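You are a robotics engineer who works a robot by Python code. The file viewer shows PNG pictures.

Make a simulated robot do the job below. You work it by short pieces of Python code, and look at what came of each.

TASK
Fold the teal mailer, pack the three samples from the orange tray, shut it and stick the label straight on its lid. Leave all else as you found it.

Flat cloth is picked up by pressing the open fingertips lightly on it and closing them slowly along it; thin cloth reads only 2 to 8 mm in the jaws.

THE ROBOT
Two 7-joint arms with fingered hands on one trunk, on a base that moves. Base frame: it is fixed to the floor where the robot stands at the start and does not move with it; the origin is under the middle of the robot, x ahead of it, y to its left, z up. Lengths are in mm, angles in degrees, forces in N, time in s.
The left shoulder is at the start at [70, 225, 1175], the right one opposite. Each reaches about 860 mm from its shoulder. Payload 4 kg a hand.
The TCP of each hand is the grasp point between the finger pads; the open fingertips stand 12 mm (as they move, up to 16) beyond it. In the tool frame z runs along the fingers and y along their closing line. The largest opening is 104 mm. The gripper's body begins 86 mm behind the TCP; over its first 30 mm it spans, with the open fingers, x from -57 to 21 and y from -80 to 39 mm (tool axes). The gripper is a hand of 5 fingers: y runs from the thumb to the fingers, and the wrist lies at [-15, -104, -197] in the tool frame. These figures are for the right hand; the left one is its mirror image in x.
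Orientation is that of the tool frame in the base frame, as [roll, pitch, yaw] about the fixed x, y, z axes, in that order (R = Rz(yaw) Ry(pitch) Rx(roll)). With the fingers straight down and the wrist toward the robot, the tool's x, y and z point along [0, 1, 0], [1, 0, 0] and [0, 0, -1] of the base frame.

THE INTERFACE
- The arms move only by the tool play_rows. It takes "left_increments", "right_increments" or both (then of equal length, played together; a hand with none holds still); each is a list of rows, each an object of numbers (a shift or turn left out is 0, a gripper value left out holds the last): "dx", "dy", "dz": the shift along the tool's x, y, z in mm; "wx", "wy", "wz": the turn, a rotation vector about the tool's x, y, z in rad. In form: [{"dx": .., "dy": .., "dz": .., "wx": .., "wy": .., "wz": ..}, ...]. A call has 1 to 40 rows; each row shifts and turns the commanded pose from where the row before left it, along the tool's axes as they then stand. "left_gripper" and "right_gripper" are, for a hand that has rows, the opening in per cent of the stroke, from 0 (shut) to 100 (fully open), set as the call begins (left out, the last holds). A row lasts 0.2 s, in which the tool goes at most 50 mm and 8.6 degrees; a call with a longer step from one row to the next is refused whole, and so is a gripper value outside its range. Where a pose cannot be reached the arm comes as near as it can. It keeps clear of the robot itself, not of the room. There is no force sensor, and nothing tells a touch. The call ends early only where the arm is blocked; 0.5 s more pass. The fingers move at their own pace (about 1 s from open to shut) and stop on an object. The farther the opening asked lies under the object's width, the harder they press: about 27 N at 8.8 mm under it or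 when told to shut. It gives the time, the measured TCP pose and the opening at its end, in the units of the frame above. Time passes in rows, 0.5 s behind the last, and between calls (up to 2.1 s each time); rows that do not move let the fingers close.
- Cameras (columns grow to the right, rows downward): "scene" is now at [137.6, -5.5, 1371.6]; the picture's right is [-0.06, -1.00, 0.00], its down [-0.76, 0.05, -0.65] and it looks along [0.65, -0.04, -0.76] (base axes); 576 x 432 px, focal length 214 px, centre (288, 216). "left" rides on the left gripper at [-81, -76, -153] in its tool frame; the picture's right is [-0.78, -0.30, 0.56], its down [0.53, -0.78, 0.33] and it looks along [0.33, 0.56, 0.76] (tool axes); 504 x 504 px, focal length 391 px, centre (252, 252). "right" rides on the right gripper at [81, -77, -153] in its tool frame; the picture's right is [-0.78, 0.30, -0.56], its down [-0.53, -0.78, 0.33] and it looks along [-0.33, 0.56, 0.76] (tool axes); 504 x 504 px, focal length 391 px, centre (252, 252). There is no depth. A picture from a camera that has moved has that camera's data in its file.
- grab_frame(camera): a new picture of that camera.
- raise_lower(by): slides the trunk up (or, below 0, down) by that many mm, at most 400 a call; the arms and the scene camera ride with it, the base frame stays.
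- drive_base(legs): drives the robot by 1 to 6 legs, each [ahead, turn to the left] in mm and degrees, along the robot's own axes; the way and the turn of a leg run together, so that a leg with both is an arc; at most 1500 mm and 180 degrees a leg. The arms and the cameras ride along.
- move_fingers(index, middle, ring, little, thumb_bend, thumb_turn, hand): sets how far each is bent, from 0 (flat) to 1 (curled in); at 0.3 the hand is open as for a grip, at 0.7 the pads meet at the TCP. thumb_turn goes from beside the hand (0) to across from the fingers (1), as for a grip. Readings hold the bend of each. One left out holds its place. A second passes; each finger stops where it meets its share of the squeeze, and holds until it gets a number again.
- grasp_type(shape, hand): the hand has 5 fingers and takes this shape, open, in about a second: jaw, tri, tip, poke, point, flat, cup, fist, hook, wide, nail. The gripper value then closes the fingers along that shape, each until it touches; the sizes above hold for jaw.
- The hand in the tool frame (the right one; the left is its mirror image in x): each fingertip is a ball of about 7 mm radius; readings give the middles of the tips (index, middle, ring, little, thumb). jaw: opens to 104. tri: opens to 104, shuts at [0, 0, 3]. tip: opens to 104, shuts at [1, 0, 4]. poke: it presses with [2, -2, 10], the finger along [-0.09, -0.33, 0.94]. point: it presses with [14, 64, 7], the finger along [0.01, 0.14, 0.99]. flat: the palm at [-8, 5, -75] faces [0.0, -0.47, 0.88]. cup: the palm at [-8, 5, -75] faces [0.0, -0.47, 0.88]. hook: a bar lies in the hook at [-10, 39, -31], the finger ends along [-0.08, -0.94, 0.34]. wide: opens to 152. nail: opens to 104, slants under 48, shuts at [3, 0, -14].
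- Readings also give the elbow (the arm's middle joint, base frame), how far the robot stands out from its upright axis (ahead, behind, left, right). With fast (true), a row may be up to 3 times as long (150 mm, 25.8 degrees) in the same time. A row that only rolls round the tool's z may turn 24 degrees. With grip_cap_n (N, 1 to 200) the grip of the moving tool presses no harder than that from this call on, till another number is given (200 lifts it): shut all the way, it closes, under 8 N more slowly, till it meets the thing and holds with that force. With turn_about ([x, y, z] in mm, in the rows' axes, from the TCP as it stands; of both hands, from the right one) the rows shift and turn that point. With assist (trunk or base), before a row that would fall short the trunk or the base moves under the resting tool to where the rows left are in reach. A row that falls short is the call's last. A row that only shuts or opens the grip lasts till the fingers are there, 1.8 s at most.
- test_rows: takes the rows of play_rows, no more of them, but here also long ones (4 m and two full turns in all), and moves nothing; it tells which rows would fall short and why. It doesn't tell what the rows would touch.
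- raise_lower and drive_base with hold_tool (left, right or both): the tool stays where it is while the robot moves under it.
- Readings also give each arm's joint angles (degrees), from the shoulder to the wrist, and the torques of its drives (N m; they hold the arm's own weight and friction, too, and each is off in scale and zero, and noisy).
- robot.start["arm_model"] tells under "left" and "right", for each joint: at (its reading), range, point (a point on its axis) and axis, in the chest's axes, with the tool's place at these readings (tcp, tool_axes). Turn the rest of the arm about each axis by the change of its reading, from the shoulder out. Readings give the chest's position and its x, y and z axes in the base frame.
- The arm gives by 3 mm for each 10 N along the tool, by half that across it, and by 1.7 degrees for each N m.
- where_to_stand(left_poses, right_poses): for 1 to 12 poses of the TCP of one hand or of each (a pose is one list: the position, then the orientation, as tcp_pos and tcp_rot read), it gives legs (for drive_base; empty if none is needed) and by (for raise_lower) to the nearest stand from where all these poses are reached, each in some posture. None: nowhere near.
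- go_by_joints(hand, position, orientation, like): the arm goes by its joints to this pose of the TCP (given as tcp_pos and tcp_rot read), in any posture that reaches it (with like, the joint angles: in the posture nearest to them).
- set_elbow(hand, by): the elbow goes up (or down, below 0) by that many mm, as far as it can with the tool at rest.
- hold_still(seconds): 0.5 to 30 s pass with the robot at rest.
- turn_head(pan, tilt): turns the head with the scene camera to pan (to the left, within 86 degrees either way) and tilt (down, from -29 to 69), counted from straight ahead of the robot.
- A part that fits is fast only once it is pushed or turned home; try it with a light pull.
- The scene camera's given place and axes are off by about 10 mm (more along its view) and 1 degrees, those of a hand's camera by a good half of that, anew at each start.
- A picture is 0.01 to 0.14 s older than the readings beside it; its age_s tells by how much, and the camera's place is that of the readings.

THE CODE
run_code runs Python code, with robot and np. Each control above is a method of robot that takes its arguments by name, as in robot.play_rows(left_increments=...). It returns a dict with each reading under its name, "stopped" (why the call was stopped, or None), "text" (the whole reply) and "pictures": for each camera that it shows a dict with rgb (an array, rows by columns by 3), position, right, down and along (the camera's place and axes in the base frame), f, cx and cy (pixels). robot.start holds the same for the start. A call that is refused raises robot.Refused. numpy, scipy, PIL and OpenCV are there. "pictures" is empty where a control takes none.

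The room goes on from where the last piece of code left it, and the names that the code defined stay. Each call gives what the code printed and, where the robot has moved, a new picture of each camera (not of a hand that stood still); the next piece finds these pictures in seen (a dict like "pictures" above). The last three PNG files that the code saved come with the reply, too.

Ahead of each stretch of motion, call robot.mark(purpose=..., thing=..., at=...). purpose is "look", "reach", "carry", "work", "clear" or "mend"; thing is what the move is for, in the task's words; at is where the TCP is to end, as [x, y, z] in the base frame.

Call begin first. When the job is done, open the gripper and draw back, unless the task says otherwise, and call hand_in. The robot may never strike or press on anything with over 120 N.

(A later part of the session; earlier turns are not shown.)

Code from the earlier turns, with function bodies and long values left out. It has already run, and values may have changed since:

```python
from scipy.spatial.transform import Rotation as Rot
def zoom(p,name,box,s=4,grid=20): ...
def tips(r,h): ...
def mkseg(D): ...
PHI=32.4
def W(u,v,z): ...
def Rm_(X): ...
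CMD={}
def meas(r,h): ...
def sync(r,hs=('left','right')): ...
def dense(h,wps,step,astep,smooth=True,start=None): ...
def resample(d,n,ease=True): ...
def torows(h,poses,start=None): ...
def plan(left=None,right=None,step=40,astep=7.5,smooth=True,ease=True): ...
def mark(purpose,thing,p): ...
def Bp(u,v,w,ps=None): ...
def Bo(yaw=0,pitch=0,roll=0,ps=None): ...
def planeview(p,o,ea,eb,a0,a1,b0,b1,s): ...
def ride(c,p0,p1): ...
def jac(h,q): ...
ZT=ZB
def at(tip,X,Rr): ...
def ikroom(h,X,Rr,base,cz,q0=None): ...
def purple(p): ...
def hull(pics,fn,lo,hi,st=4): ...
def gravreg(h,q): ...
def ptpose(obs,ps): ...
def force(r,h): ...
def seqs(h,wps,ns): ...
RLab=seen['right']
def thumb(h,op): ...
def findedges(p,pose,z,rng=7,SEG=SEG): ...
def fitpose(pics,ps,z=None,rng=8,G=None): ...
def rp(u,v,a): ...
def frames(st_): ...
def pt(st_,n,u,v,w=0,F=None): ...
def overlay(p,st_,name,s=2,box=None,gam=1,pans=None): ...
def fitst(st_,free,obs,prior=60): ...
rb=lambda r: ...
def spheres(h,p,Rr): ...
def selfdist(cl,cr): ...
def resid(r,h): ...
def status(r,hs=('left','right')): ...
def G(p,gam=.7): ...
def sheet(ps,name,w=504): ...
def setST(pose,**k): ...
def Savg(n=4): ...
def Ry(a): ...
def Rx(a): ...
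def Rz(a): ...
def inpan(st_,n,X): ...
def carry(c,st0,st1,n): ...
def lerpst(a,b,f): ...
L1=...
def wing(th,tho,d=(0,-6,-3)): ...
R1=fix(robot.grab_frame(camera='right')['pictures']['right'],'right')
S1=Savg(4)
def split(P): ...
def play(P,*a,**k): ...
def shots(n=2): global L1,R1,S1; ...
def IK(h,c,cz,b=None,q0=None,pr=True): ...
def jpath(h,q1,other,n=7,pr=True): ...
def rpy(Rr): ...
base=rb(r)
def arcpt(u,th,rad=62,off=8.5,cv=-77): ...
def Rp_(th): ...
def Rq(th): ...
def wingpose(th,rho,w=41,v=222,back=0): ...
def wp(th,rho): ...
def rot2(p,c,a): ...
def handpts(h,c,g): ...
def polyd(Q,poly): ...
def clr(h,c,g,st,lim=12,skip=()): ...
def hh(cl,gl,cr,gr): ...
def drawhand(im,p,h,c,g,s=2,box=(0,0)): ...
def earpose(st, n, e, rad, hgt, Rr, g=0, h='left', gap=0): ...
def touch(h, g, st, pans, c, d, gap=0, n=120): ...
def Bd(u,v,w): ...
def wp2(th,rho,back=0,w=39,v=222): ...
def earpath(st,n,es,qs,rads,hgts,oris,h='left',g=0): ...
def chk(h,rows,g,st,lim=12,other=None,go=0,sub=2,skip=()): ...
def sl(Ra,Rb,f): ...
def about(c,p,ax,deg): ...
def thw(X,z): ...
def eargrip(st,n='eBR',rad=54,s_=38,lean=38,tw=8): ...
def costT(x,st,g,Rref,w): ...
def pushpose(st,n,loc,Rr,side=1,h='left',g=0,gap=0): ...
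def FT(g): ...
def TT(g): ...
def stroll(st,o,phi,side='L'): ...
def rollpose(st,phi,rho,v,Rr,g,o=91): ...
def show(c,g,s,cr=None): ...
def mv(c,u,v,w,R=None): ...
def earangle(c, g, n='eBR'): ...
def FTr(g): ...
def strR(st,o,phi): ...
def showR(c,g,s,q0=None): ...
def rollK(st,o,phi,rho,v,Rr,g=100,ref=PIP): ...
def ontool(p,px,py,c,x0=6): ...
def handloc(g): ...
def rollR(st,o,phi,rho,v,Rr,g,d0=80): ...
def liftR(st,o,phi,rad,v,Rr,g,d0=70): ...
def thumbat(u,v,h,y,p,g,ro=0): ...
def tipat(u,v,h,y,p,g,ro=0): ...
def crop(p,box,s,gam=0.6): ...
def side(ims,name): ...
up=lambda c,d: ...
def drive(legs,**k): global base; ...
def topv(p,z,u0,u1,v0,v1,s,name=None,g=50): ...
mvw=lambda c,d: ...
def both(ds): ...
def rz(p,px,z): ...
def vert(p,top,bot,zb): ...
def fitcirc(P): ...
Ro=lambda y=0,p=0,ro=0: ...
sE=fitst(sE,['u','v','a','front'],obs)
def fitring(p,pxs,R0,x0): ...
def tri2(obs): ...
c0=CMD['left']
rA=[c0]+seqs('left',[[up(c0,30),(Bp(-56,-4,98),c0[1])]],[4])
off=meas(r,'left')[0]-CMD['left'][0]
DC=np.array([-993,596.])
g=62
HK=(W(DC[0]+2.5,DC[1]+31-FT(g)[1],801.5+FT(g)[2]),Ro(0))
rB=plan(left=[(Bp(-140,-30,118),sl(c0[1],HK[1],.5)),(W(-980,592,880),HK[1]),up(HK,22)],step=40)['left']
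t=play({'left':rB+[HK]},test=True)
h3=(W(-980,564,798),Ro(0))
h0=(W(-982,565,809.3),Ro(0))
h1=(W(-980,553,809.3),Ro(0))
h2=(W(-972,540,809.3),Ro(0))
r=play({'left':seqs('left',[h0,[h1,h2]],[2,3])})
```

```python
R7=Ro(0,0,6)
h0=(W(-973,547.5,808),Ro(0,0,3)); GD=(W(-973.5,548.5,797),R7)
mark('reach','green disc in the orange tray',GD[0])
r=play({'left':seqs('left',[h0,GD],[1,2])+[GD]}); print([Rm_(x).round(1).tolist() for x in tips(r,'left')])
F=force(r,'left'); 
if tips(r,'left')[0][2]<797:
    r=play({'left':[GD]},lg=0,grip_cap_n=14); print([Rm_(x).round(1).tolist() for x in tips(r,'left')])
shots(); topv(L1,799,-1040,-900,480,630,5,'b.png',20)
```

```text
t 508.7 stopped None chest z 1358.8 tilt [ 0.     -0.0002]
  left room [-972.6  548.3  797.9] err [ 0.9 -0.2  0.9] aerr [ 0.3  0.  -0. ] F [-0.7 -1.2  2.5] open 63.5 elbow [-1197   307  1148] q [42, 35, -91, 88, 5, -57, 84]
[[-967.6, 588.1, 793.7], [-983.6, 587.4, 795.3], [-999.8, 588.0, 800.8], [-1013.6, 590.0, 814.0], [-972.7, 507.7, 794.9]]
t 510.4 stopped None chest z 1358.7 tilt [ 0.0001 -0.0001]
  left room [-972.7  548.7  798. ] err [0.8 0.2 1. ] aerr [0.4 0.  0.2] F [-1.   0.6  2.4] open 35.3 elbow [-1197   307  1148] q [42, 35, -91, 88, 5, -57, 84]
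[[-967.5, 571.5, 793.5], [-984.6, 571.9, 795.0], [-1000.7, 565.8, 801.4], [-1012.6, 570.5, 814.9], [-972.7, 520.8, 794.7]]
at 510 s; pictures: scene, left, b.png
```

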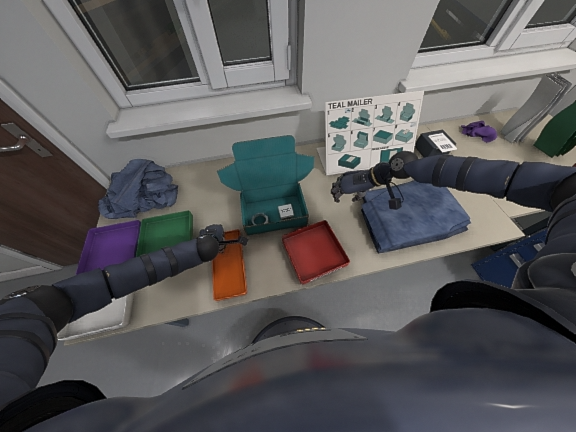

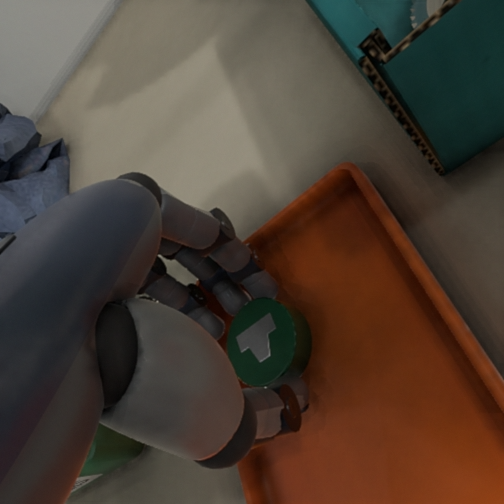

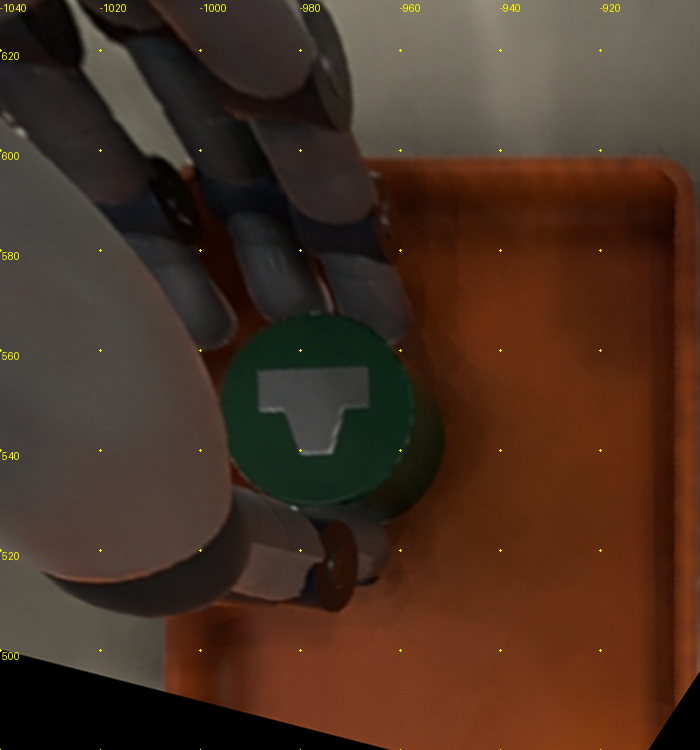

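```python
PD=(Bp(1,6,15.5),Bo(0,0,6))
p1=(W(-975,565,797.5),R7); p2=(W(-983,587,797.5),R7)
rT=seqs('left',[p1,p2,(W(-982,584,806),R7)],[2,3,1])
mark('mend','orange tray, back to its place',p2[0])
r=play({'left':rT}); shots(); topv(L1,799,-1040,-900,500,650,5,'b.png',20)
```

```text
t 512.0 stopped None chest z 1358.9 tilt [-0.0002  0.    ]
  left room [-981.7  584.   806.7] err [0.3 0.  0.7] aerr [0.3 0.1 0.2] F [-0.8  0.3 -0.7] open 32.6 elbow [-1198   321  1160] q [46, 34, -91, 83, 10, -54, 80]
at 512 s; pictures: scene, left, b.png
```

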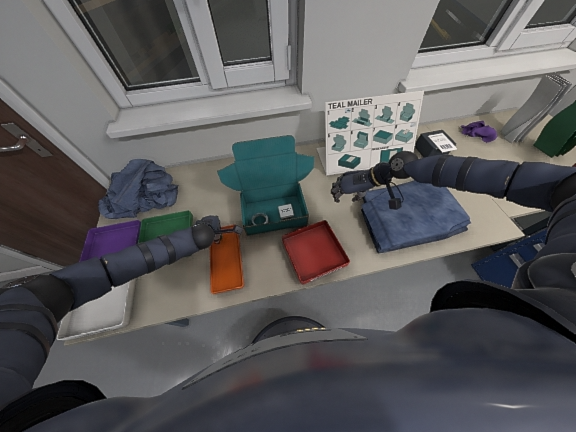

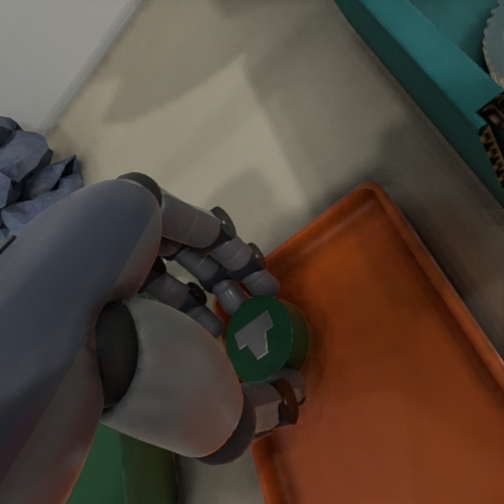

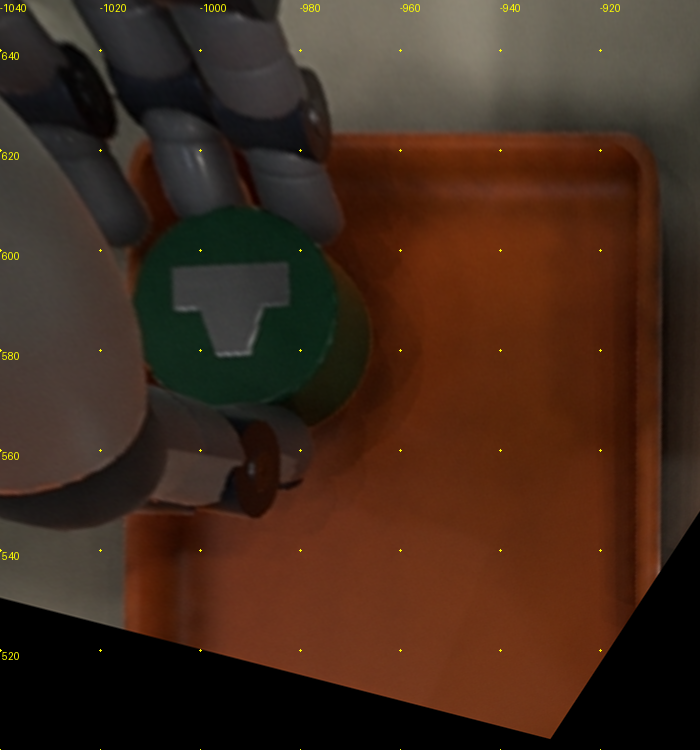

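```python
PD=(Bp(2,10,15.5),Bo(0,0,5)); cl=CMD['left']
wl=[(W(-972,592,870),cl[1]),(Bp(-120,-18,116),PD[1]),(Bp(-10,6,108),PD[1]),up(PD,45),up(PD,8)]
rl=plan(left=wl,step=42)['left']; rl+= [up(PD,2.5),PD]
chk('left',rl,36,sE,14,CMD['right'],38)
t=play({'left':rl},test=True); assert 'short' not in t['text']
mark('carry','green disc, into the teal mailer',PD[0])
r=play({'left':rl}); shots(); print([Rm_(x).round(1).tolist() for x in tips(r,'left')])
```

```text
0 [-221  -68   43] {} (304, 'cam', 'idx0') wrist [-973  482 1022]
1 [-210  -61   80] {} (292, 'cam', 'idx0') wrist [-962  489 1058]
2 [-182  -47   98] {} (265, 'cam', 'idx0') wrist [-936  502 1077]
3 [-145  -30  109] {} (231, 'cam', 'idx0') wrist [-901  518 1087]
4 [-107  -16  114] {} (195, 'cam', 'idx0') wrist [-864  531 1093]
5 [-67  -6 112] {} (155, 'cam', 'idx0') wrist [-823  540 1091]
6 [-28   2 107] {} (117, 'cam', 'idx0') wrist [-784  547 1085]
7 [-4  8 83] {} (91, 'cam', 'idx0') wrist [-761  552 1061]
8 [ 2 10 42] {} (82, 'cam', 'idx0') wrist [-755  554 1021]
9 [ 2 10 24] {'base': (10, 'idxT'), 'table': (12, 'idxT')} (81, 'cam', 'idx1') wrist [-754  554 1002]
10 [ 2 10 18] {'base': (5, 'idxT'), 'table': (7, 'idxT')} (81, 'cam', 'idx1') wrist [-754  554  997]
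11 [ 2 10 16] {'base': (2, 'idxT'), 'table': (4, 'idxT')} (81, 'cam', 'idx1') wrist [-754  554  994]
12 rows: every row is in reach
left fingertips at the last pose, as now bent (base frame): [[173.0, 995.0, 792.0], [166.0, 1010.0, 794.0], [153.0, 1022.0, 799.0], [148.0, 1034.0, 813.0], [130.0, 976.0, 794.0]]
t 514.9 stopped None chest z 1358.5 tilt [0.0003 0.    ]
  left room [-755.8  657.4  797.2] err [-2.1 -0.5  0.7] aerr [-0.  -0.1  0.2] F [-0.5 -0.8  0.1] open 33.4 elbow [-952  365 1148] q [50, -10, -89, 33, 17, -47, 72]
[[-749.8, 678.2, 792.6], [-766.4, 681.0, 795.1], [-784.1, 676.1, 799.7], [-796.2, 677.8, 812.6], [-756.7, 631.5, 794.3]]
at 515 s; pictures: scene, left
```

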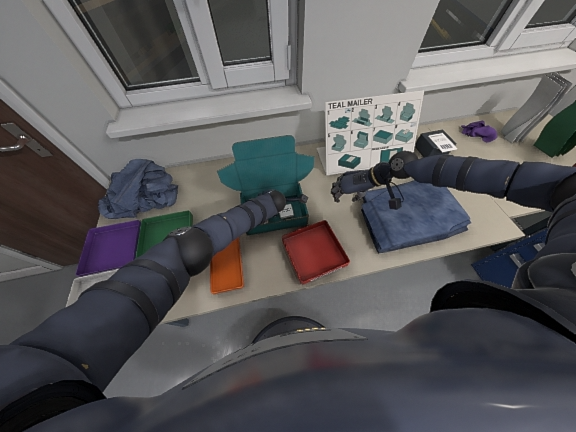

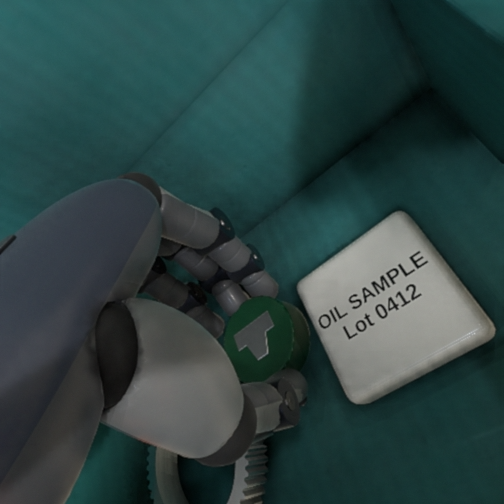

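```python
print(Rm_(CMD['left'][0]).round(1), Rm_(CMD['right'][0]).round(1), np.round(base,1))
crop(RLab,(0,0,504,504),2,0.9).save('a.png'); print(Rm_(RLab['position']).round(), Rm_(RLab['along']).round(2))
zoom(S1,'b.png',(405,110,505,170),10,10)
am=robot.start['arm_model']; print([ (j.get('range') if isinstance(j,dict) else j) for j in (am['right']['joints'] if 'joints' in am['right'] else am['right'].values())][:9])
```

```text
[-753.7  657.9  796.5] [-505.  560.  925.] [-798.9   50.7   32.3]
[145. 680. 962.] [ 0.13  0.83 -0.55]
[[5.38, 29.37, -0.62, 135.98, 24.69, -99.57, 21.37], [[-66.0, 170.0], [-23.0, 147.0], [-147.0, 147.0], [2.0, 144.0], [-164.0, 164.0], [-115.0, 115.0], [-172.0, 172.0]], [[69.8, -154.9, 0.1], [69.8, -224.9, 0.1], [77.9, -273.5, -85.8], [116.8, -386.6, -284.4], [195.1, -357.6, -227.2], [328.5, -281.9, -82.7], [361.6, -281.9, -126.6]], [[0.0, -1.0, 0.0001], [-0.9956, 0.0, -0.094], [0.0819, -0.4905, -0.8676], [-0.0353, -0.8714, 0.4893], [0.6332, 0.3593, 0.6855], [0.291, -0.9313, 0.2193], [0.6019, 0.0, -0.7985]], [False, False, False, False, False, False, False], [433.0, -266.9, -279.9], [[0.0, 1.0, 0.0], [1.0, 0.0, 0.0002], [0.0002, 0.0, -1.0]]]
at 515 s; pictures: a.png, b.png
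```

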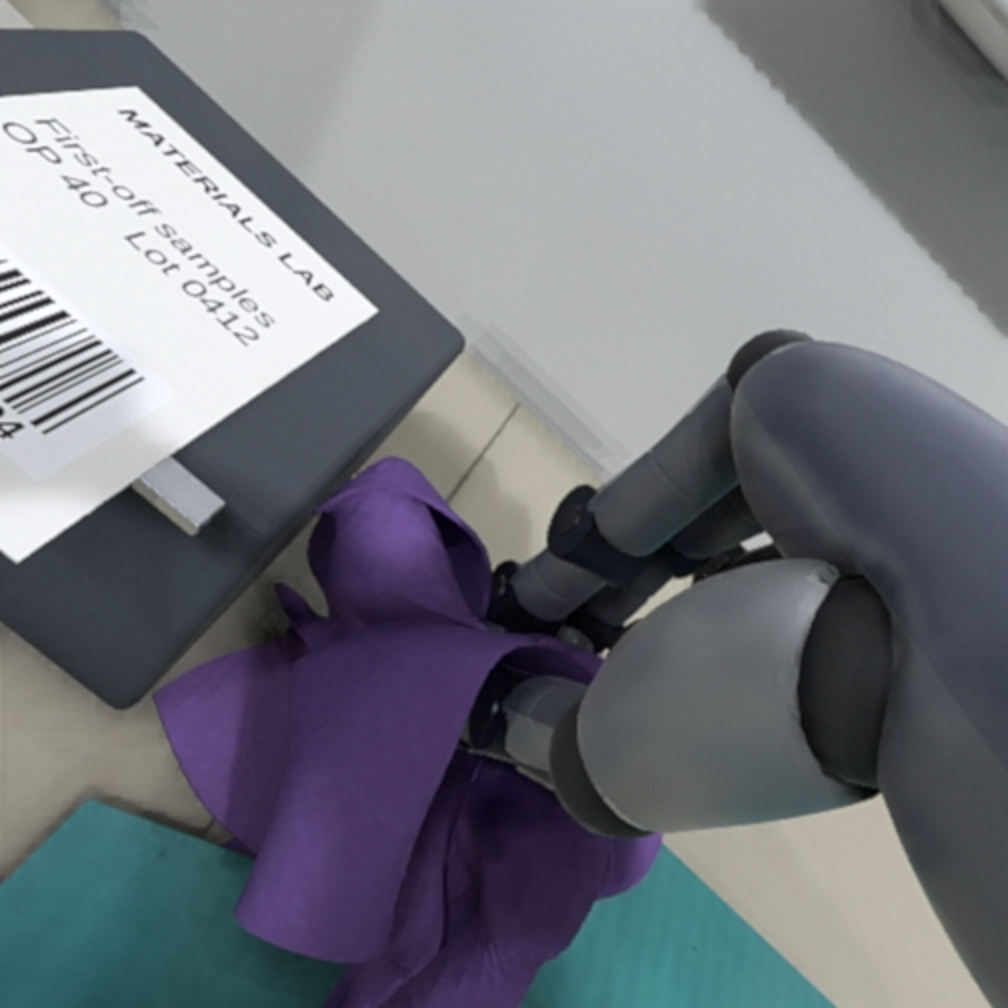

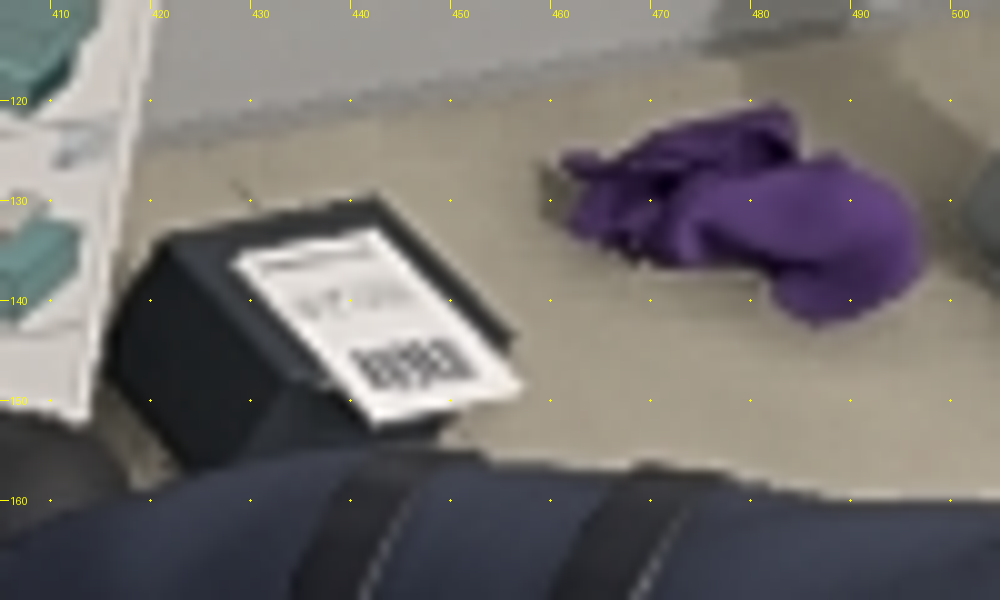

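```python
c0=CMD['left']
GL=(Bp(-118,-6,46),Bo(-95,0,18)); GR=(Bp(118,-6,46),Bo(95,0,-18))
wl=[up(c0,40),(Bp(-8,4,104),sl(c0[1],GL[1],.12)),(Bp(-100,-6,112),sl(c0[1],GL[1],.85)),up(GL,56)]
rl=[c0]+plan(left=wl,astep=8.3)['left']
n=len(rl); cr=CMD['right']
rr_=[cr]*(n-7)+seqs('right',[[up(GR,66),up(GR,56)]],[7])
chk('left',rl,46,sE,12,rr_,38)
P={'left':rl,'right':rr_}
t=play(P,test=True); assert 'short' not in t['text']
```

```text
0 [ 2 10 16] {'base': (2, 'idxT'), 'table': (4, 'idxT')} (81, 'cam', 'idx1') wrist [-754  554  994]
1 [ 2 10 33] {'base': (11, 'idxT')} (81, 'cam', 'idx1') wrist [-755  554 1011]
2 [-1  8 70] {} (90, 'cam', 'idx0') wrist [-763  551 1047]
3 [-9  5 97] {} (109, 'cam', 'idx0') wrist [-782  546 1073]
4 [-19   3 105] {} (132, 'cam', 'idx0') wrist [-804  545 1080]
5 [-29   2 106] {} (157, 'cam', 'idx0') wrist [-827  546 1080]
6 [-40   1 107] {} (184, 'cam', 'idx0') wrist [-849  548 1079]
7 [-50  -1 108] {} (212, 'cam', 'idx0') wrist [-871  553 1080]
8 [-61  -2 109] {} (216, 'idx0', 'ring1') wrist [-892  558 1080]
9 [-72  -3 110] {} (197, 'idx0', 'ring1') wrist [-912  565 1081]
10 [-82  -4 110] {} (179, 'idx0', 'ring1') wrist [-930  574 1082]
11 [-93  -5 111] {} (163, 'idx1', 'mid1') wrist [-948  583 1083]
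12 [-103   -6  110] {} (147, 'idx1', 'mid1') wrist [-963  594 1081]
13 [-113   -6  105] {} (133, 'ring1', 'ring1') wrist [-977  605 1077]
14 [-118   -6  102] {} (133, 'ring1', 'ring1') wrist [-983  611 1075]
15 rows: every row is in reach
left fingertips at the last pose, as now bent (base frame): [[82.0, 1063.0, 878.0], [96.0, 1068.0, 884.0], [108.0, 1079.0, 892.0], [118.0, 1081.0, 908.0], [66.0, 1107.0, 880.0]]
right fingertips at the last pose, as now bent (base frame): [[177.0, 899.0, 877.0], [190.0, 907.0, 882.0], [200.0, 917.0, 891.0], [209.0, 925.0, 907.0], [213.0, 857.0, 880.0]]
at 515 s; pictures: scene
```

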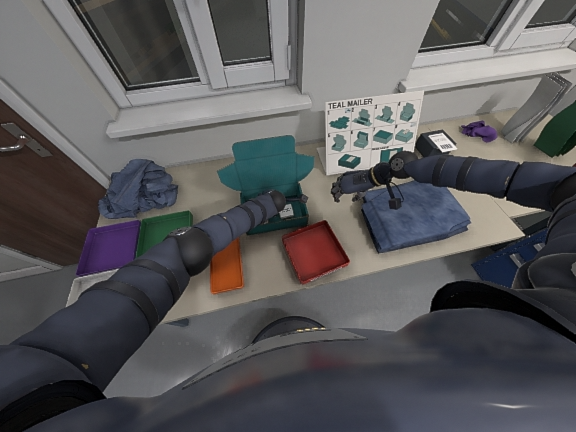

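```python
sE['u']=-753.5; pose=np.array([*W(sE['u'],sE['v'],0)[:2],sE['a']+PHI])
GL=(Bp(-118,-6,46),Bo(-95,0,18)); GR=(Bp(118,-6,46),Bo(95,0,-18))
wl=[up(c0,40),(Bp(-8,4,104),sl(c0[1],GL[1],.12)),(Bp(-100,-6,112),sl(c0[1],GL[1],.85)),up(GL,56),up(GL,25),GL]
rl=[c0]+plan(left=wl,astep=8.3,step=34)['left']; n=len(rl)
rr_=[cr]*(n-9)+seqs('right',[[up(GR,68),up(GR,50),GR]],[9])
P={'left':rl,'right':rr_}
t=play(P,test=True); assert 'short' not in t['text']
mark('reach','side walls of the teal mailer',GL[0])
r=play(P,lg=48,rg=38); shots(); overlay(S1,sE,'a.png',6,(195,130,340,300))
for h in('left','right'): print([np.round(inpan(sE,'base',x),1).tolist() for x in tips(r,h)])
```

```text
17 rows: every row is in reach
left fingertips at the last pose, as now bent (base frame): [[84.0, 1061.0, 822.0], [98.0, 1065.0, 828.0], [109.0, 1076.0, 836.0], [119.0, 1079.0, 852.0], [67.0, 1105.0, 824.0]]
right fingertips at the last pose, as now bent (base frame): [[178.0, 897.0, 821.0], [192.0, 905.0, 826.0], [202.0, 915.0, 835.0], [211.0, 923.0, 851.0], [214.0, 855.0, 824.0]]
t 520.1 stopped None chest z 1356.4 tilt [ 0.0002 -0.0002]
  left room [-870.4  644.8  827.7] err [ 1.3 -0.4  0.7] aerr [-0.1  0.  -0. ] F [ 0.7  0.9 -1.8] open 49.4 elbow [-1081   430  1248] q [74, 12, -139, 50, 11, 26, 45]
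  right room [-636.   635.9  825.7] err [-0.3 -2.8 -1.3] aerr [ 0.  -0.  -0.1] F [-1.  -0.3 -0.6] open 39.4 elbow [-423  348 1169] q [50, 31, -79, 55, -68, 40, 78]
[[-85.1, -12.8, 41.5], [-85.2, 2.9, 47.2], [-81.0, 17.1, 55.9], [-79.4, 27.1, 71.3], [-149.7, -2.1, 43.7]]
[[91.3, -14.6, 38.9], [90.3, -0.0, 44.7], [88.0, 14.2, 52.3], [86.8, 25.2, 69.5], [145.4, -5.3, 41.8]]
at 520 s; pictures: scene, right, left, a.png
```

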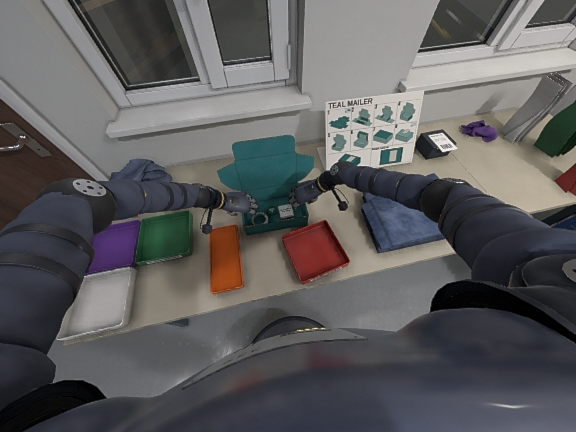

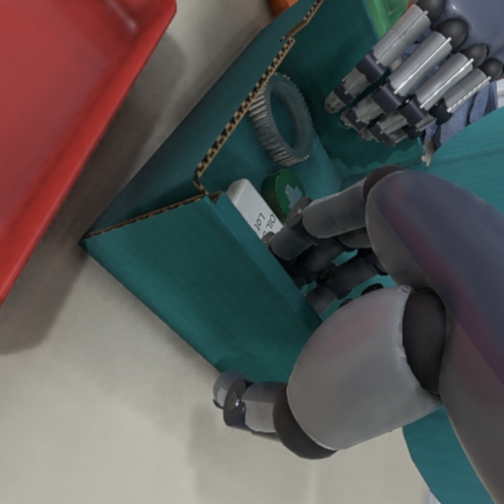

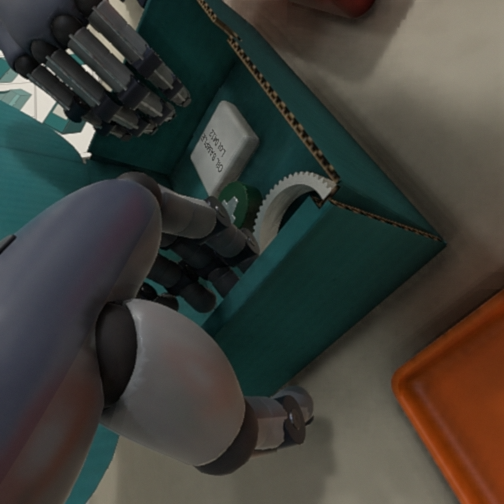

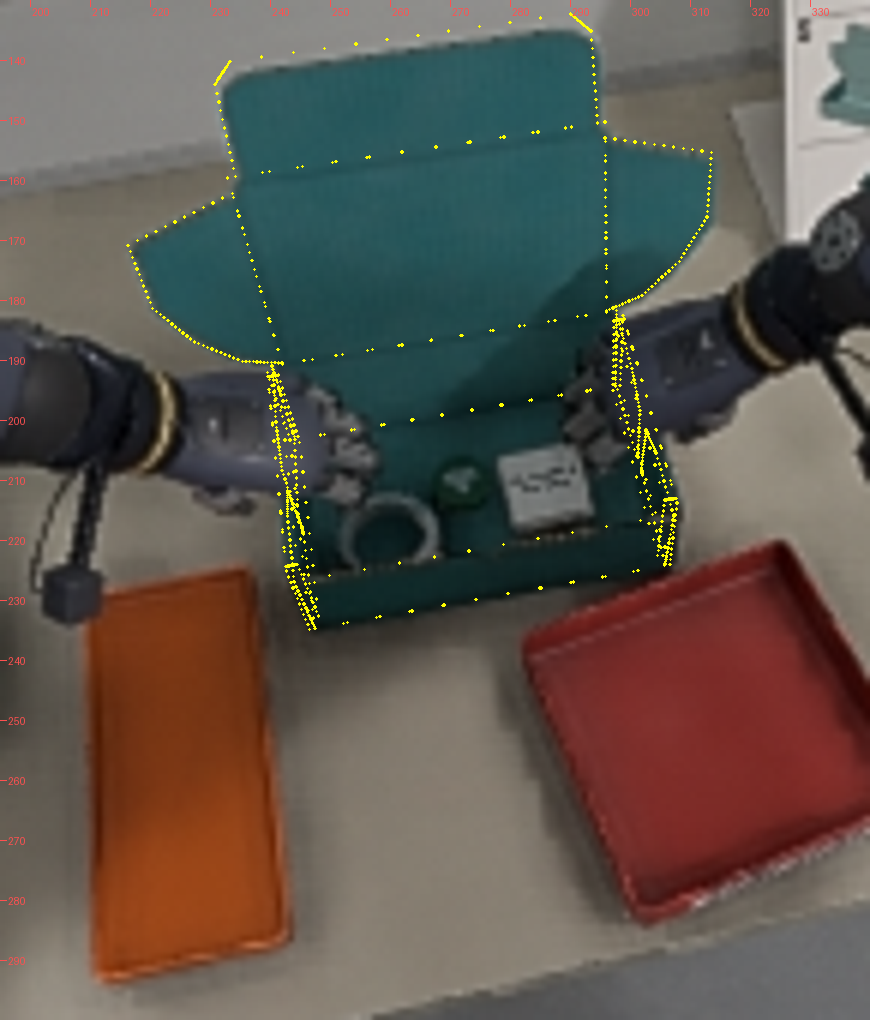

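```python
r=play({'left':[GL],'right':[GR]},lg=0,rg=0,grip_cap_n=200)
for h in('left','right'): print([np.round(inpan(sE,'base',x),1).tolist() for x in tips(r,h)])
cl,cr=CMD['left'],CMD['right']; tb=Bp(0,0,0); dl=W(-784,511,ZT+100)-tb
P={h:seqs(h,[w],[9]) for h,w in both([np.array([0,0,60.]),dl*[.35,.35,.95],dl]).items()}
t=play(P,test=True); assert 'short' not in t['text']
assert r['left_opening']<8 and r['right_opening']<8
mark('carry','teal mailer, back to the label dispenser',W(303,499,827))
r=play(P); shots()
```

```text
t 522.6 stopped None chest z 1356.4 tilt [0.0002 0.0002]
  left room [-870.4  644.8  827.5] err [ 1.3 -0.4  0.5] aerr [ 0.   0.1 -0.3] F [ 1.5  1.  -0.8] open 4.1 elbow [-1078   428  1252] q [74, 12, -140, 50, 10, 26, 45]
  right room [-637.  636.  826.] err [-1.3 -2.7 -1. ] aerr [-0.2 -0.1  0.2] F [-2.1 -0.9 -0.2] open 1.8 elbow [-421  347 1171] q [50, 31, -79, 55, -69, 40, 78]
[[-108.6, -11.8, 41.9], [-107.8, 6.1, 46.4], [-107.8, 19.5, 54.5], [-107.1, 29.7, 71.4], [-126.7, -4.7, 44.9]]
[[110.3, -14.1, 39.3], [109.8, 1.5, 44.0], [109.1, 17.0, 52.7], [109.9, 28.6, 69.4], [127.5, -7.9, 43.0]]
9 rows: every row is in reach
left fingertips at the last pose, as now bent (base frame): [[-55.0, 1023.0, 923.0], [-40.0, 1032.0, 927.0], [-27.0, 1039.0, 935.0], [-18.0, 1044.0, 952.0], [-58.0, 1043.0, 925.0]]
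right fingertips at the last pose, as now bent (base frame): [[57.0, 833.0, 921.0], [70.0, 841.0, 926.0], [84.0, 850.0, 934.0], [93.0, 855.0, 951.0], [71.0, 821.0, 925.0]]
t 524.9 stopped None chest z 1357.6 tilt [0.0006 0.0002]
  left room [-900.7  507.2  928.2] err [ 1.4 -1.1  1.2] aerr [ 0.   0.2 -0.3] F [ 3.9  1.2 -3.8] open 3.1 elbow [-1196   404  1358] q [94, 33, -142, 104, -6, 0, 56]
  right room [-668.3  499.9  928.4] err [-2.1 -1.8  1.4] aerr [-0.2 -0.1  0.2] F [-1.9  0.  -1.3] open 1.0 elbow [-325  304 1243] q [58, 53, -94, 107, -103, 29, 129]
at 525 s; pictures: scene, right, left
```

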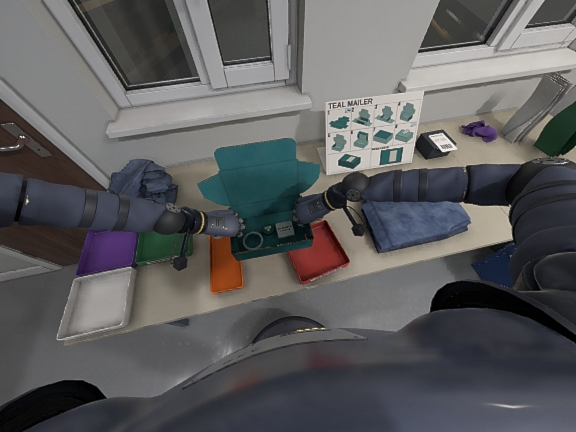

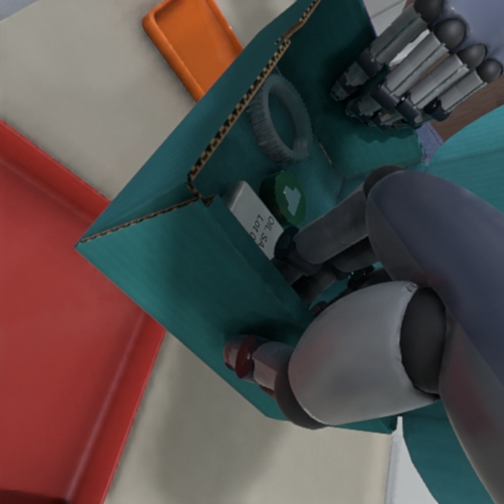

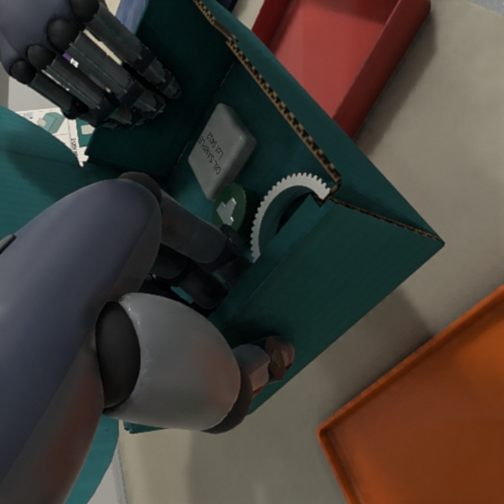

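```python
ml=meas(r,'left'); sU=dict(sE,u=-784.5,v=510,z=101); Rb0,tb0=frames(sU)['base']; boxinL=(ml[1].T@(tb0-ml[0]),ml[1].T@Rb0)
r=drive([[0,90],[-945,0],[0,-90]]); shots(); crop(S1,(0,0,576,432),2,1).save('a.png')
cl,cr=CMD['left'],CMD['right']; tb=cl[0]+cl[1]@boxinL[0]; Rb=cl[1]@boxinL[1]; print(Rm_(tb).round(1), np.degrees(np.arctan2(Rb[1,1],Rb[0,1]))-PHI)
```

```text
t 537.6 stopped None base [153.7  33.   29.8] room heading -2.6
[190.4 490.5 881.3] -4.230909080929855
at 538 s; pictures: scene, right, left, a.png
```

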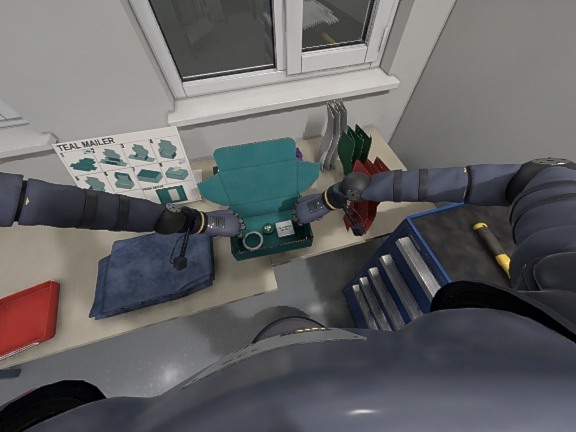

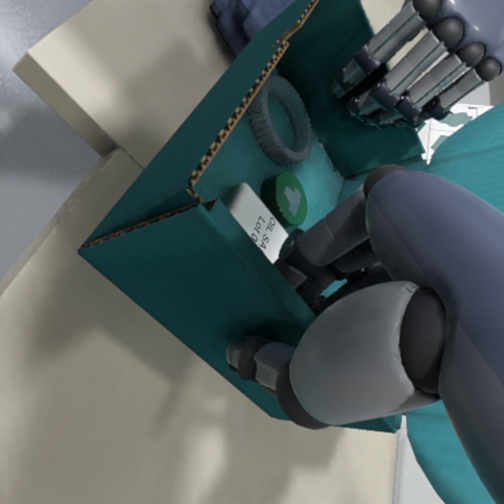

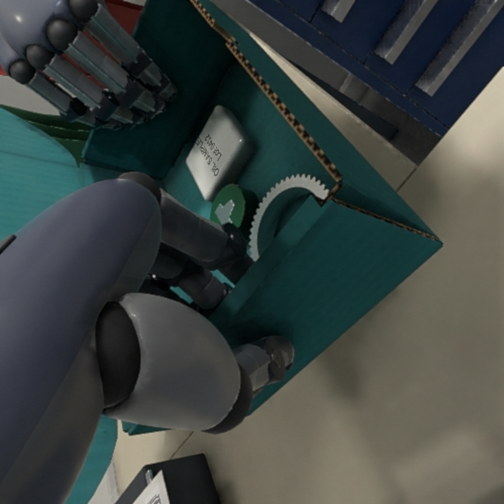

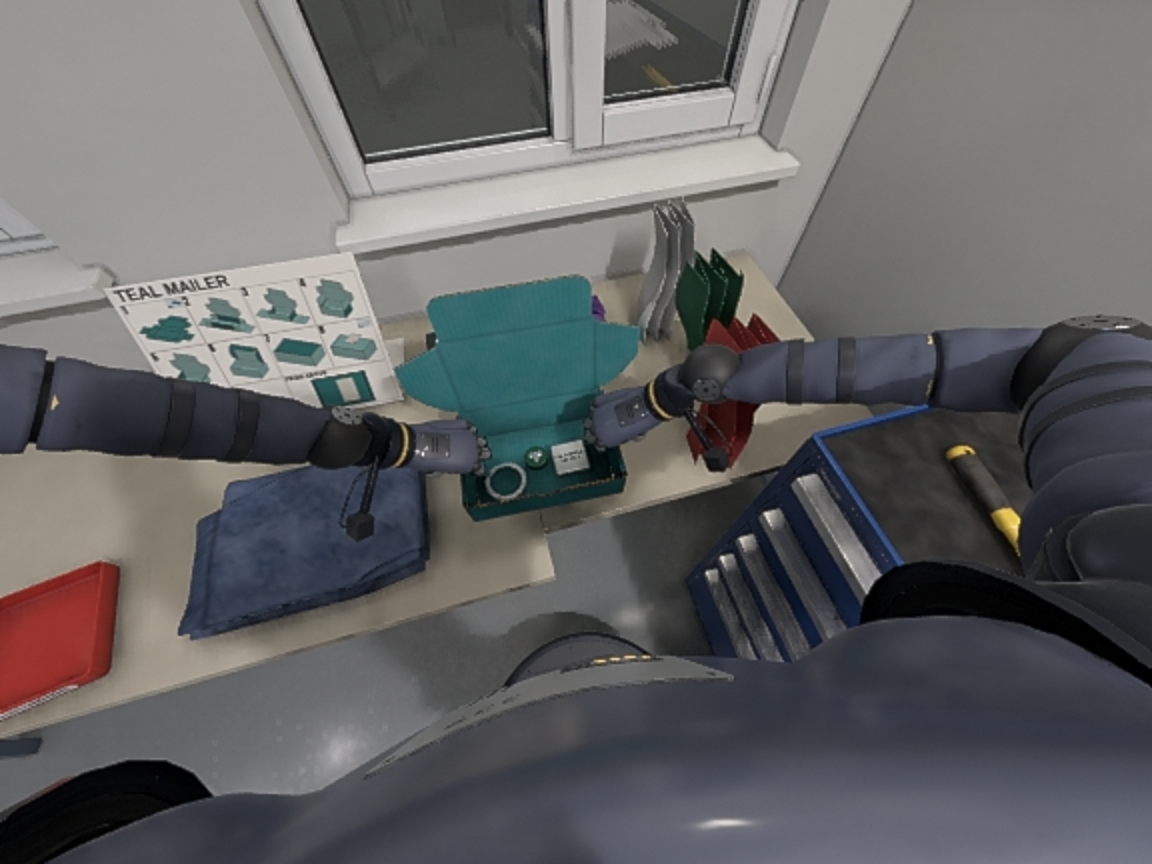

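```python
tgt=W(180,505,ZT-1.5); dyaw=4.2
def rigid(c,f,fz,ex=0):
    c2=about(c,tb,[0,0,1],dyaw*f); return (c2[0]+(tgt-tb)*[f,f,fz]+[0,0,ex],c2[1])
P={h:seqs(h,[[rigid(c,.8,.45),rigid(c,1,1,8)],rigid(c,1,1)],[5,2]) for h,c in (('left',cl),('right',cr))}
t=play(P,test=True); assert 'short' not in t['text']
mark('carry','teal mailer, in front of the label dispenser',P['right'][-1][0])
r=play(P); shots(); sF=dict(sE,u=180,v=505,a=0); pose=np.array([*W(180,505,0)[:2],PHI]); overlay(S1,sF,'a.png',5,(170,120,370,280))
side([crop(L1,(130,0,330,200),3.5),crop(R1,(200,0,400,200),3.5)],'b.png')
```

```text
7 rows: every row is in reach
left fingertips at the last pose, as now bent (base frame): [[453.0, 203.0, 821.0], [470.0, 214.0, 827.0], [481.0, 221.0, 835.0], [489.0, 225.0, 851.0], [450.0, 223.0, 825.0]]
right fingertips at the last pose, as now bent (base frame): [[573.0, 21.0, 822.0], [585.0, 28.0, 826.0], [595.0, 37.0, 836.0], [606.0, 42.0, 851.0], [587.0, 8.0, 825.0]]
t 539.4 stopped None chest z 1357.0 tilt [0.0003 0.    ]
  left room [ 63.7 499.2 828.6] err [-0.1  0.2  3.1] aerr [ 0.1  0.3 -0.2] F [1.  0.9 1.5] open 4.1 elbow [-225  386 1262] q [73, 33, -132, 88, -10, 0, 50]
  right room [296.4 497.8 826.5] err [ 1.9 -0.4  0.1] aerr [-0.2  0.1  0. ] F [-0.3 -0.6 -0.8] open 0.9 elbow [ 591  281 1188] q [49, 41, -92, 84, -85, 26, 101]
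at 539 s; pictures: scene, right, left, a.png, b.png
```

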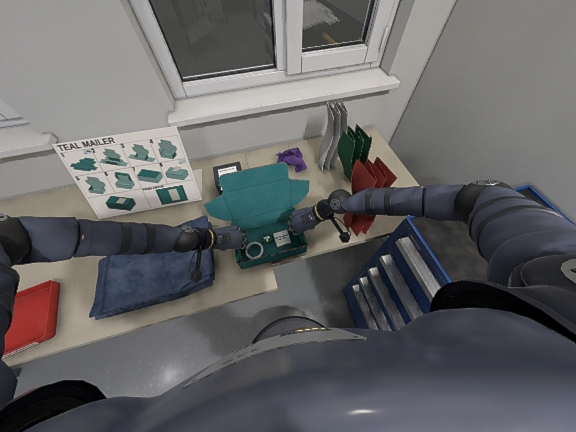

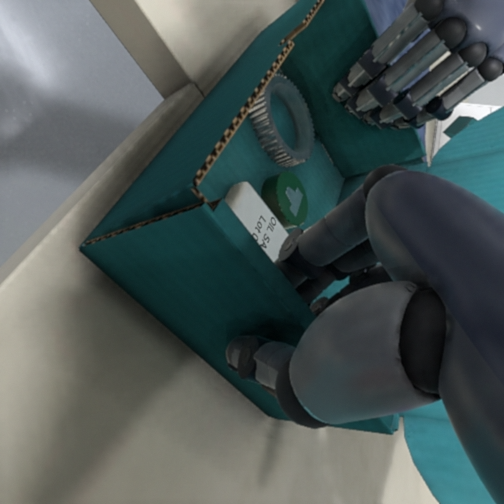

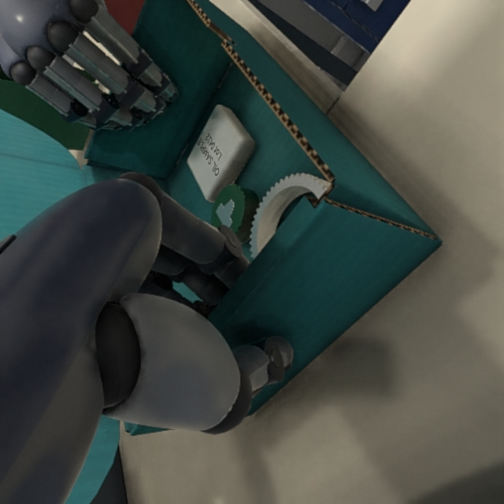

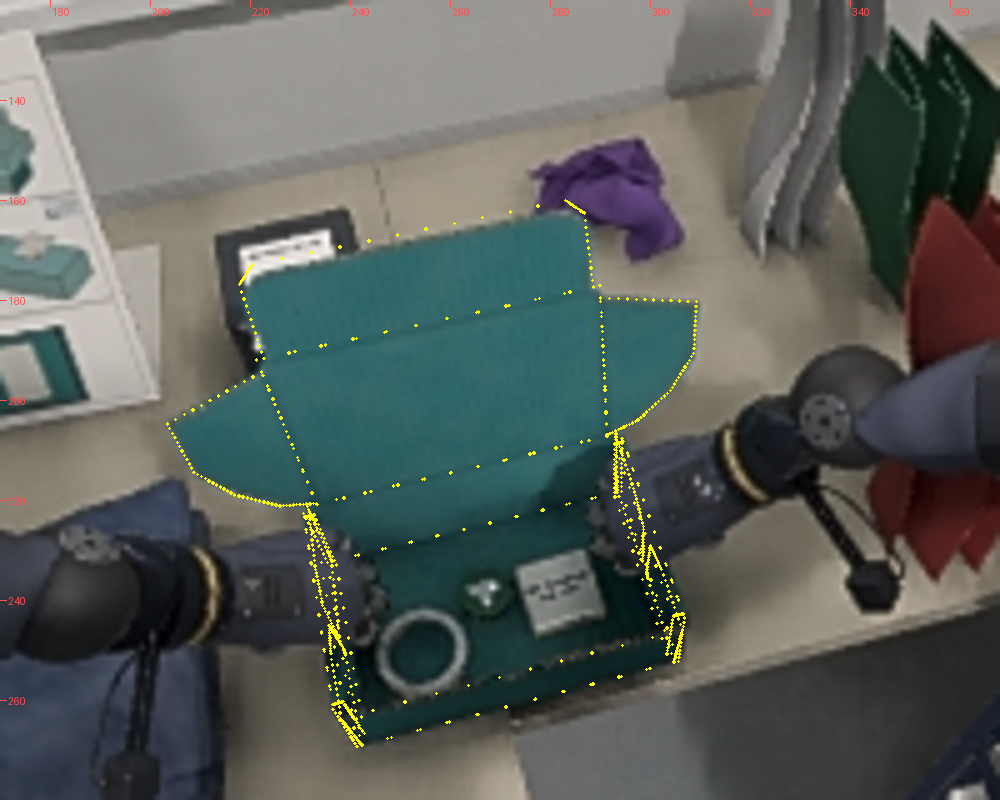

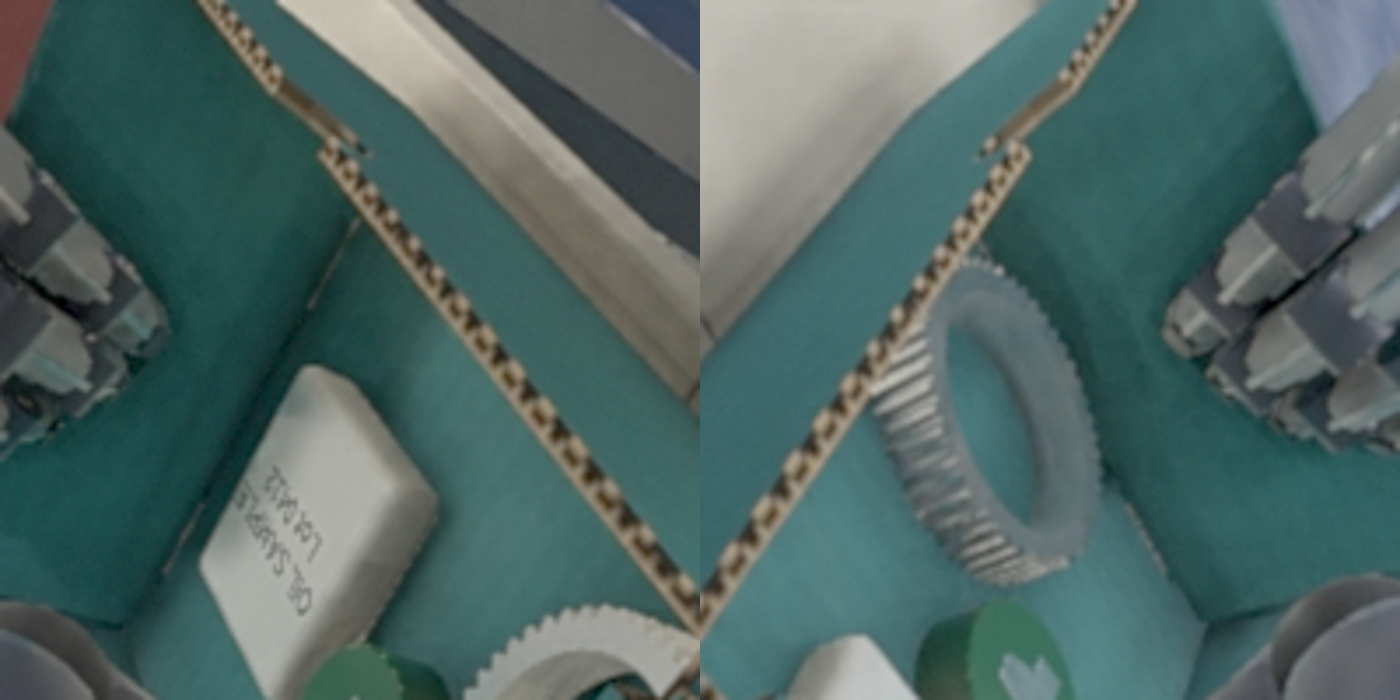

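```python
sF=dict(sF,wL=4,wR=0,tuck=0); print(sF)
def lst(st,lam,w=None,t=None,back=None):
    s=dict(st)
    if back is not None: s['back']=back
    s['lid']=180-lam-s['back']
    if w is not None: s['wL']=s['wR']=w
    if t is not None: s['tuck']=t
    return s
def lidpt(st,sg,I,s,d): return pt(st,'lid',sg*(110.5-I),156+s,d)
def lidori(st,sg,gam,bet,tau=0):
    M=frames(st)['lid'][0]; U,S,D=M.T; I=-sg*U; g_,b_=np.radians([gam,bet])
    y=-D*np.cos(g_)+I*np.sin(g_); b=I*np.cos(g_)+D*np.sin(g_); z=-S*np.cos(b_)+b*np.sin(b_)
    return Rot.from_rotvec(-U*np.radians(tau)).as_matrix()@np.stack([np.cross(y,z),y,z],1)
HN={-1:'left',1:'right'}
def wingpose(st,sg,w,rad,s,gam,bet,tau,g,gap=0):
    s2=dict(st); n='wL' if sg<0 else 'wR'; s2[n]=w; nr=frames(s2)[n][0][:,2]
    X=pt(s2,n,sg*(110.5+rad),156+s,-30)
    return touch(HN[sg],g,s2,[n],at(TT(g),X,lidori(st,sg,gam,bet,tau)),nr,gap)
def inlid(st,sg,X):
    q=inpan(st,'lid',X); return np.array([110.5-sg*q[0],q[1]-156,q[2]]).round().astype(int)
gW=33
SW=[(0,58,76,22,40,12),(20,52,76,22,41,10),(45,45,77,22,43,6),(70,39,78,22,46,2),(90,36,79,23,48,0),(113,35,80,25,50,0)]
for sg in(-1,1):
    h=HN[sg]; q=r[h+'_joint angles']
    for w,rad,s_,ga,be,ta in SW:
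        c=wingpose(sF,sg,w,rad,s_,ga,be,ta,gW); s2=lst(sF,96,w)
        print(w,'th',inlid(sF,sg,c[0]+c[1]@TT(gW)),'idx',inlid(sF,sg,c[0]+c[1]@(FT(gW)*[-sg,1,1])),clr(h,c,gW,s2,8),end=' '); q=IK(h,c,1357,q0=q)
    for lam in (70,44):
        s3=lst(sF,lam,113,back=91); c2=carry(c,sF,s3,'lid'); print(lam,clr(h,c2,gW,s3,14),end=' '); q=IK(h,c2,1357,q0=q)
```

```text
{'u': 180, 'v': 505, 'a': 0, 'z': 0, 'pit': 0, 'rol': 0, 'lid': -2.7, 'back': 86.7, 'wL': 4, 'front': 84.9, 'tuck': 0, 'eBL': 88, 'eFL': 90, 'oL': 90, 'wR': 0, 'eBR': 90, 'oR': 90, 'tL': 90, 'iL': 90, 'eFR': 90, 'tR': 90.0, 'iR': 90.0}
0 th [-58  76 -10] idx [-34  70 -53] {'wL': (0, 'thT')} left [77, 31, -128, 52, -2, 41, 149] e 0.0 elbow [-211  401 1280] wrist [-149  629 1078]
20 th [-52  76   9] idx [-29  71 -35] {'wL': (0, 'thT')} left [76, 36, -124, 61, -7, 36, 150] e 0.0 elbow [-235  388 1281] wrist [-146  606 1079]
45 th [-39  77  25] idx [-15  75 -19] {'wL': (0, 'thT')} left [76, 39, -121, 69, -7, 29, 146] e 0.0 elbow [-252  377 1282] wrist [-136  581 1077]
70 th [-22  78  33] idx [  1  80 -10] {'lid': (0, 'idxT'), 'wL': (0, 'thT')} left [73, 41, -118, 73, -4, 25, 140] e 0.0 elbow [-259  369 1273] wrist [-127  564 1071]
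90 th [-30  79  36] idx [-6 83 -7] {'lid': (0, 'idxT'), 'wL': (0, 'idxT')} left [71, 43, -115, 73, -3, 27, 137] e 0.0 elbow [-267  361 1266] wrist [-138  561 1066]
113 th [-32  80  52] idx [-7 84  9] {'lid': (2, 'idx2'), 'wL': (0, 'idx2')} left [70, 44, -113, 74, -4, 30, 136] e 0.0 elbow [-274  353 1263] wrist [-145  553 1063]
70 {'lid': (2, 'idx2'), 'wL': (0, 'idx2')} left [41, 53, -82, 89, -5, 17, 99] e 0.0 elbow [-315  265 1198] wrist [-145  462 1028]
44 {'lid': (2, 'idx2'), 'wL': (0, 'idx2')} left [10, 46, -51, 85, -3, 27, 59] e 0.0 elbow [-290  179 1121] wrist [-145  400  959]
0 th [-58  76 -10] idx [-34  70 -53] {'wR': (0, 'thT')} right [63, 28, -92, 38, -40, 56, 159] e 0.0 elbow [ 530  355 1222] wrist [ 509  629 1078]
20 th [-52  76   9] idx [-29  71 -35] {'wR': (0, 'thT')} right [68, 33, -104, 50, -28, 48, 157] e 0.0 elbow [ 558  348 1244] wrist [ 506  606 1079]
45 th [-39  77  25] idx [-15  75 -19] {'wR': (0, 'thT')} right [70, 37, -111, 60, -20, 39, 151] e 0.0 elbow [ 576  341 1258] wrist [ 496  581 1077]
70 th [-22  78  33] idx [  1  80 -10] {'lid': (0, 'idxT'), 'wR': (0, 'thT')} right [70, 38, -112, 65, -14, 35, 145] e 0.0 elbow [ 582  336 1258] wrist [ 487  564 1071]
90 th [-30  79  36] idx [-6 83 -7] {'lid': (0, 'idxT'), 'wR': (0, 'idxT')} right [69, 39, -110, 64, -11, 37, 140] e 0.0 elbow [ 587  330 1254] wrist [ 498  561 1066]
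113 th [-32  80  52] idx [-7 84  9] {'lid': (2, 'idx2'), 'wR': (0, 'idx2')} right [68, 41, -109, 65, -10, 39, 139] e 0.0 elbow [ 593  324 1252] wrist [ 505  553 1062]
70 {'lid': (2, 'idx2'), 'wR': (0, 'idx2')} right [46, 51, -86, 82, -9, 26, 103] e 0.0 elbow [ 634  241 1204] wrist [ 505  462 1028]
44 {'lid': (2, 'idx2'), 'wR': (0, 'idx2')} right [19, 47, -59, 79, -3, 34, 62] e 0.0 elbow [ 614  169 1135] wrist [505 400 958]
at 539 s; pictures: none, as the robot has not moved
```

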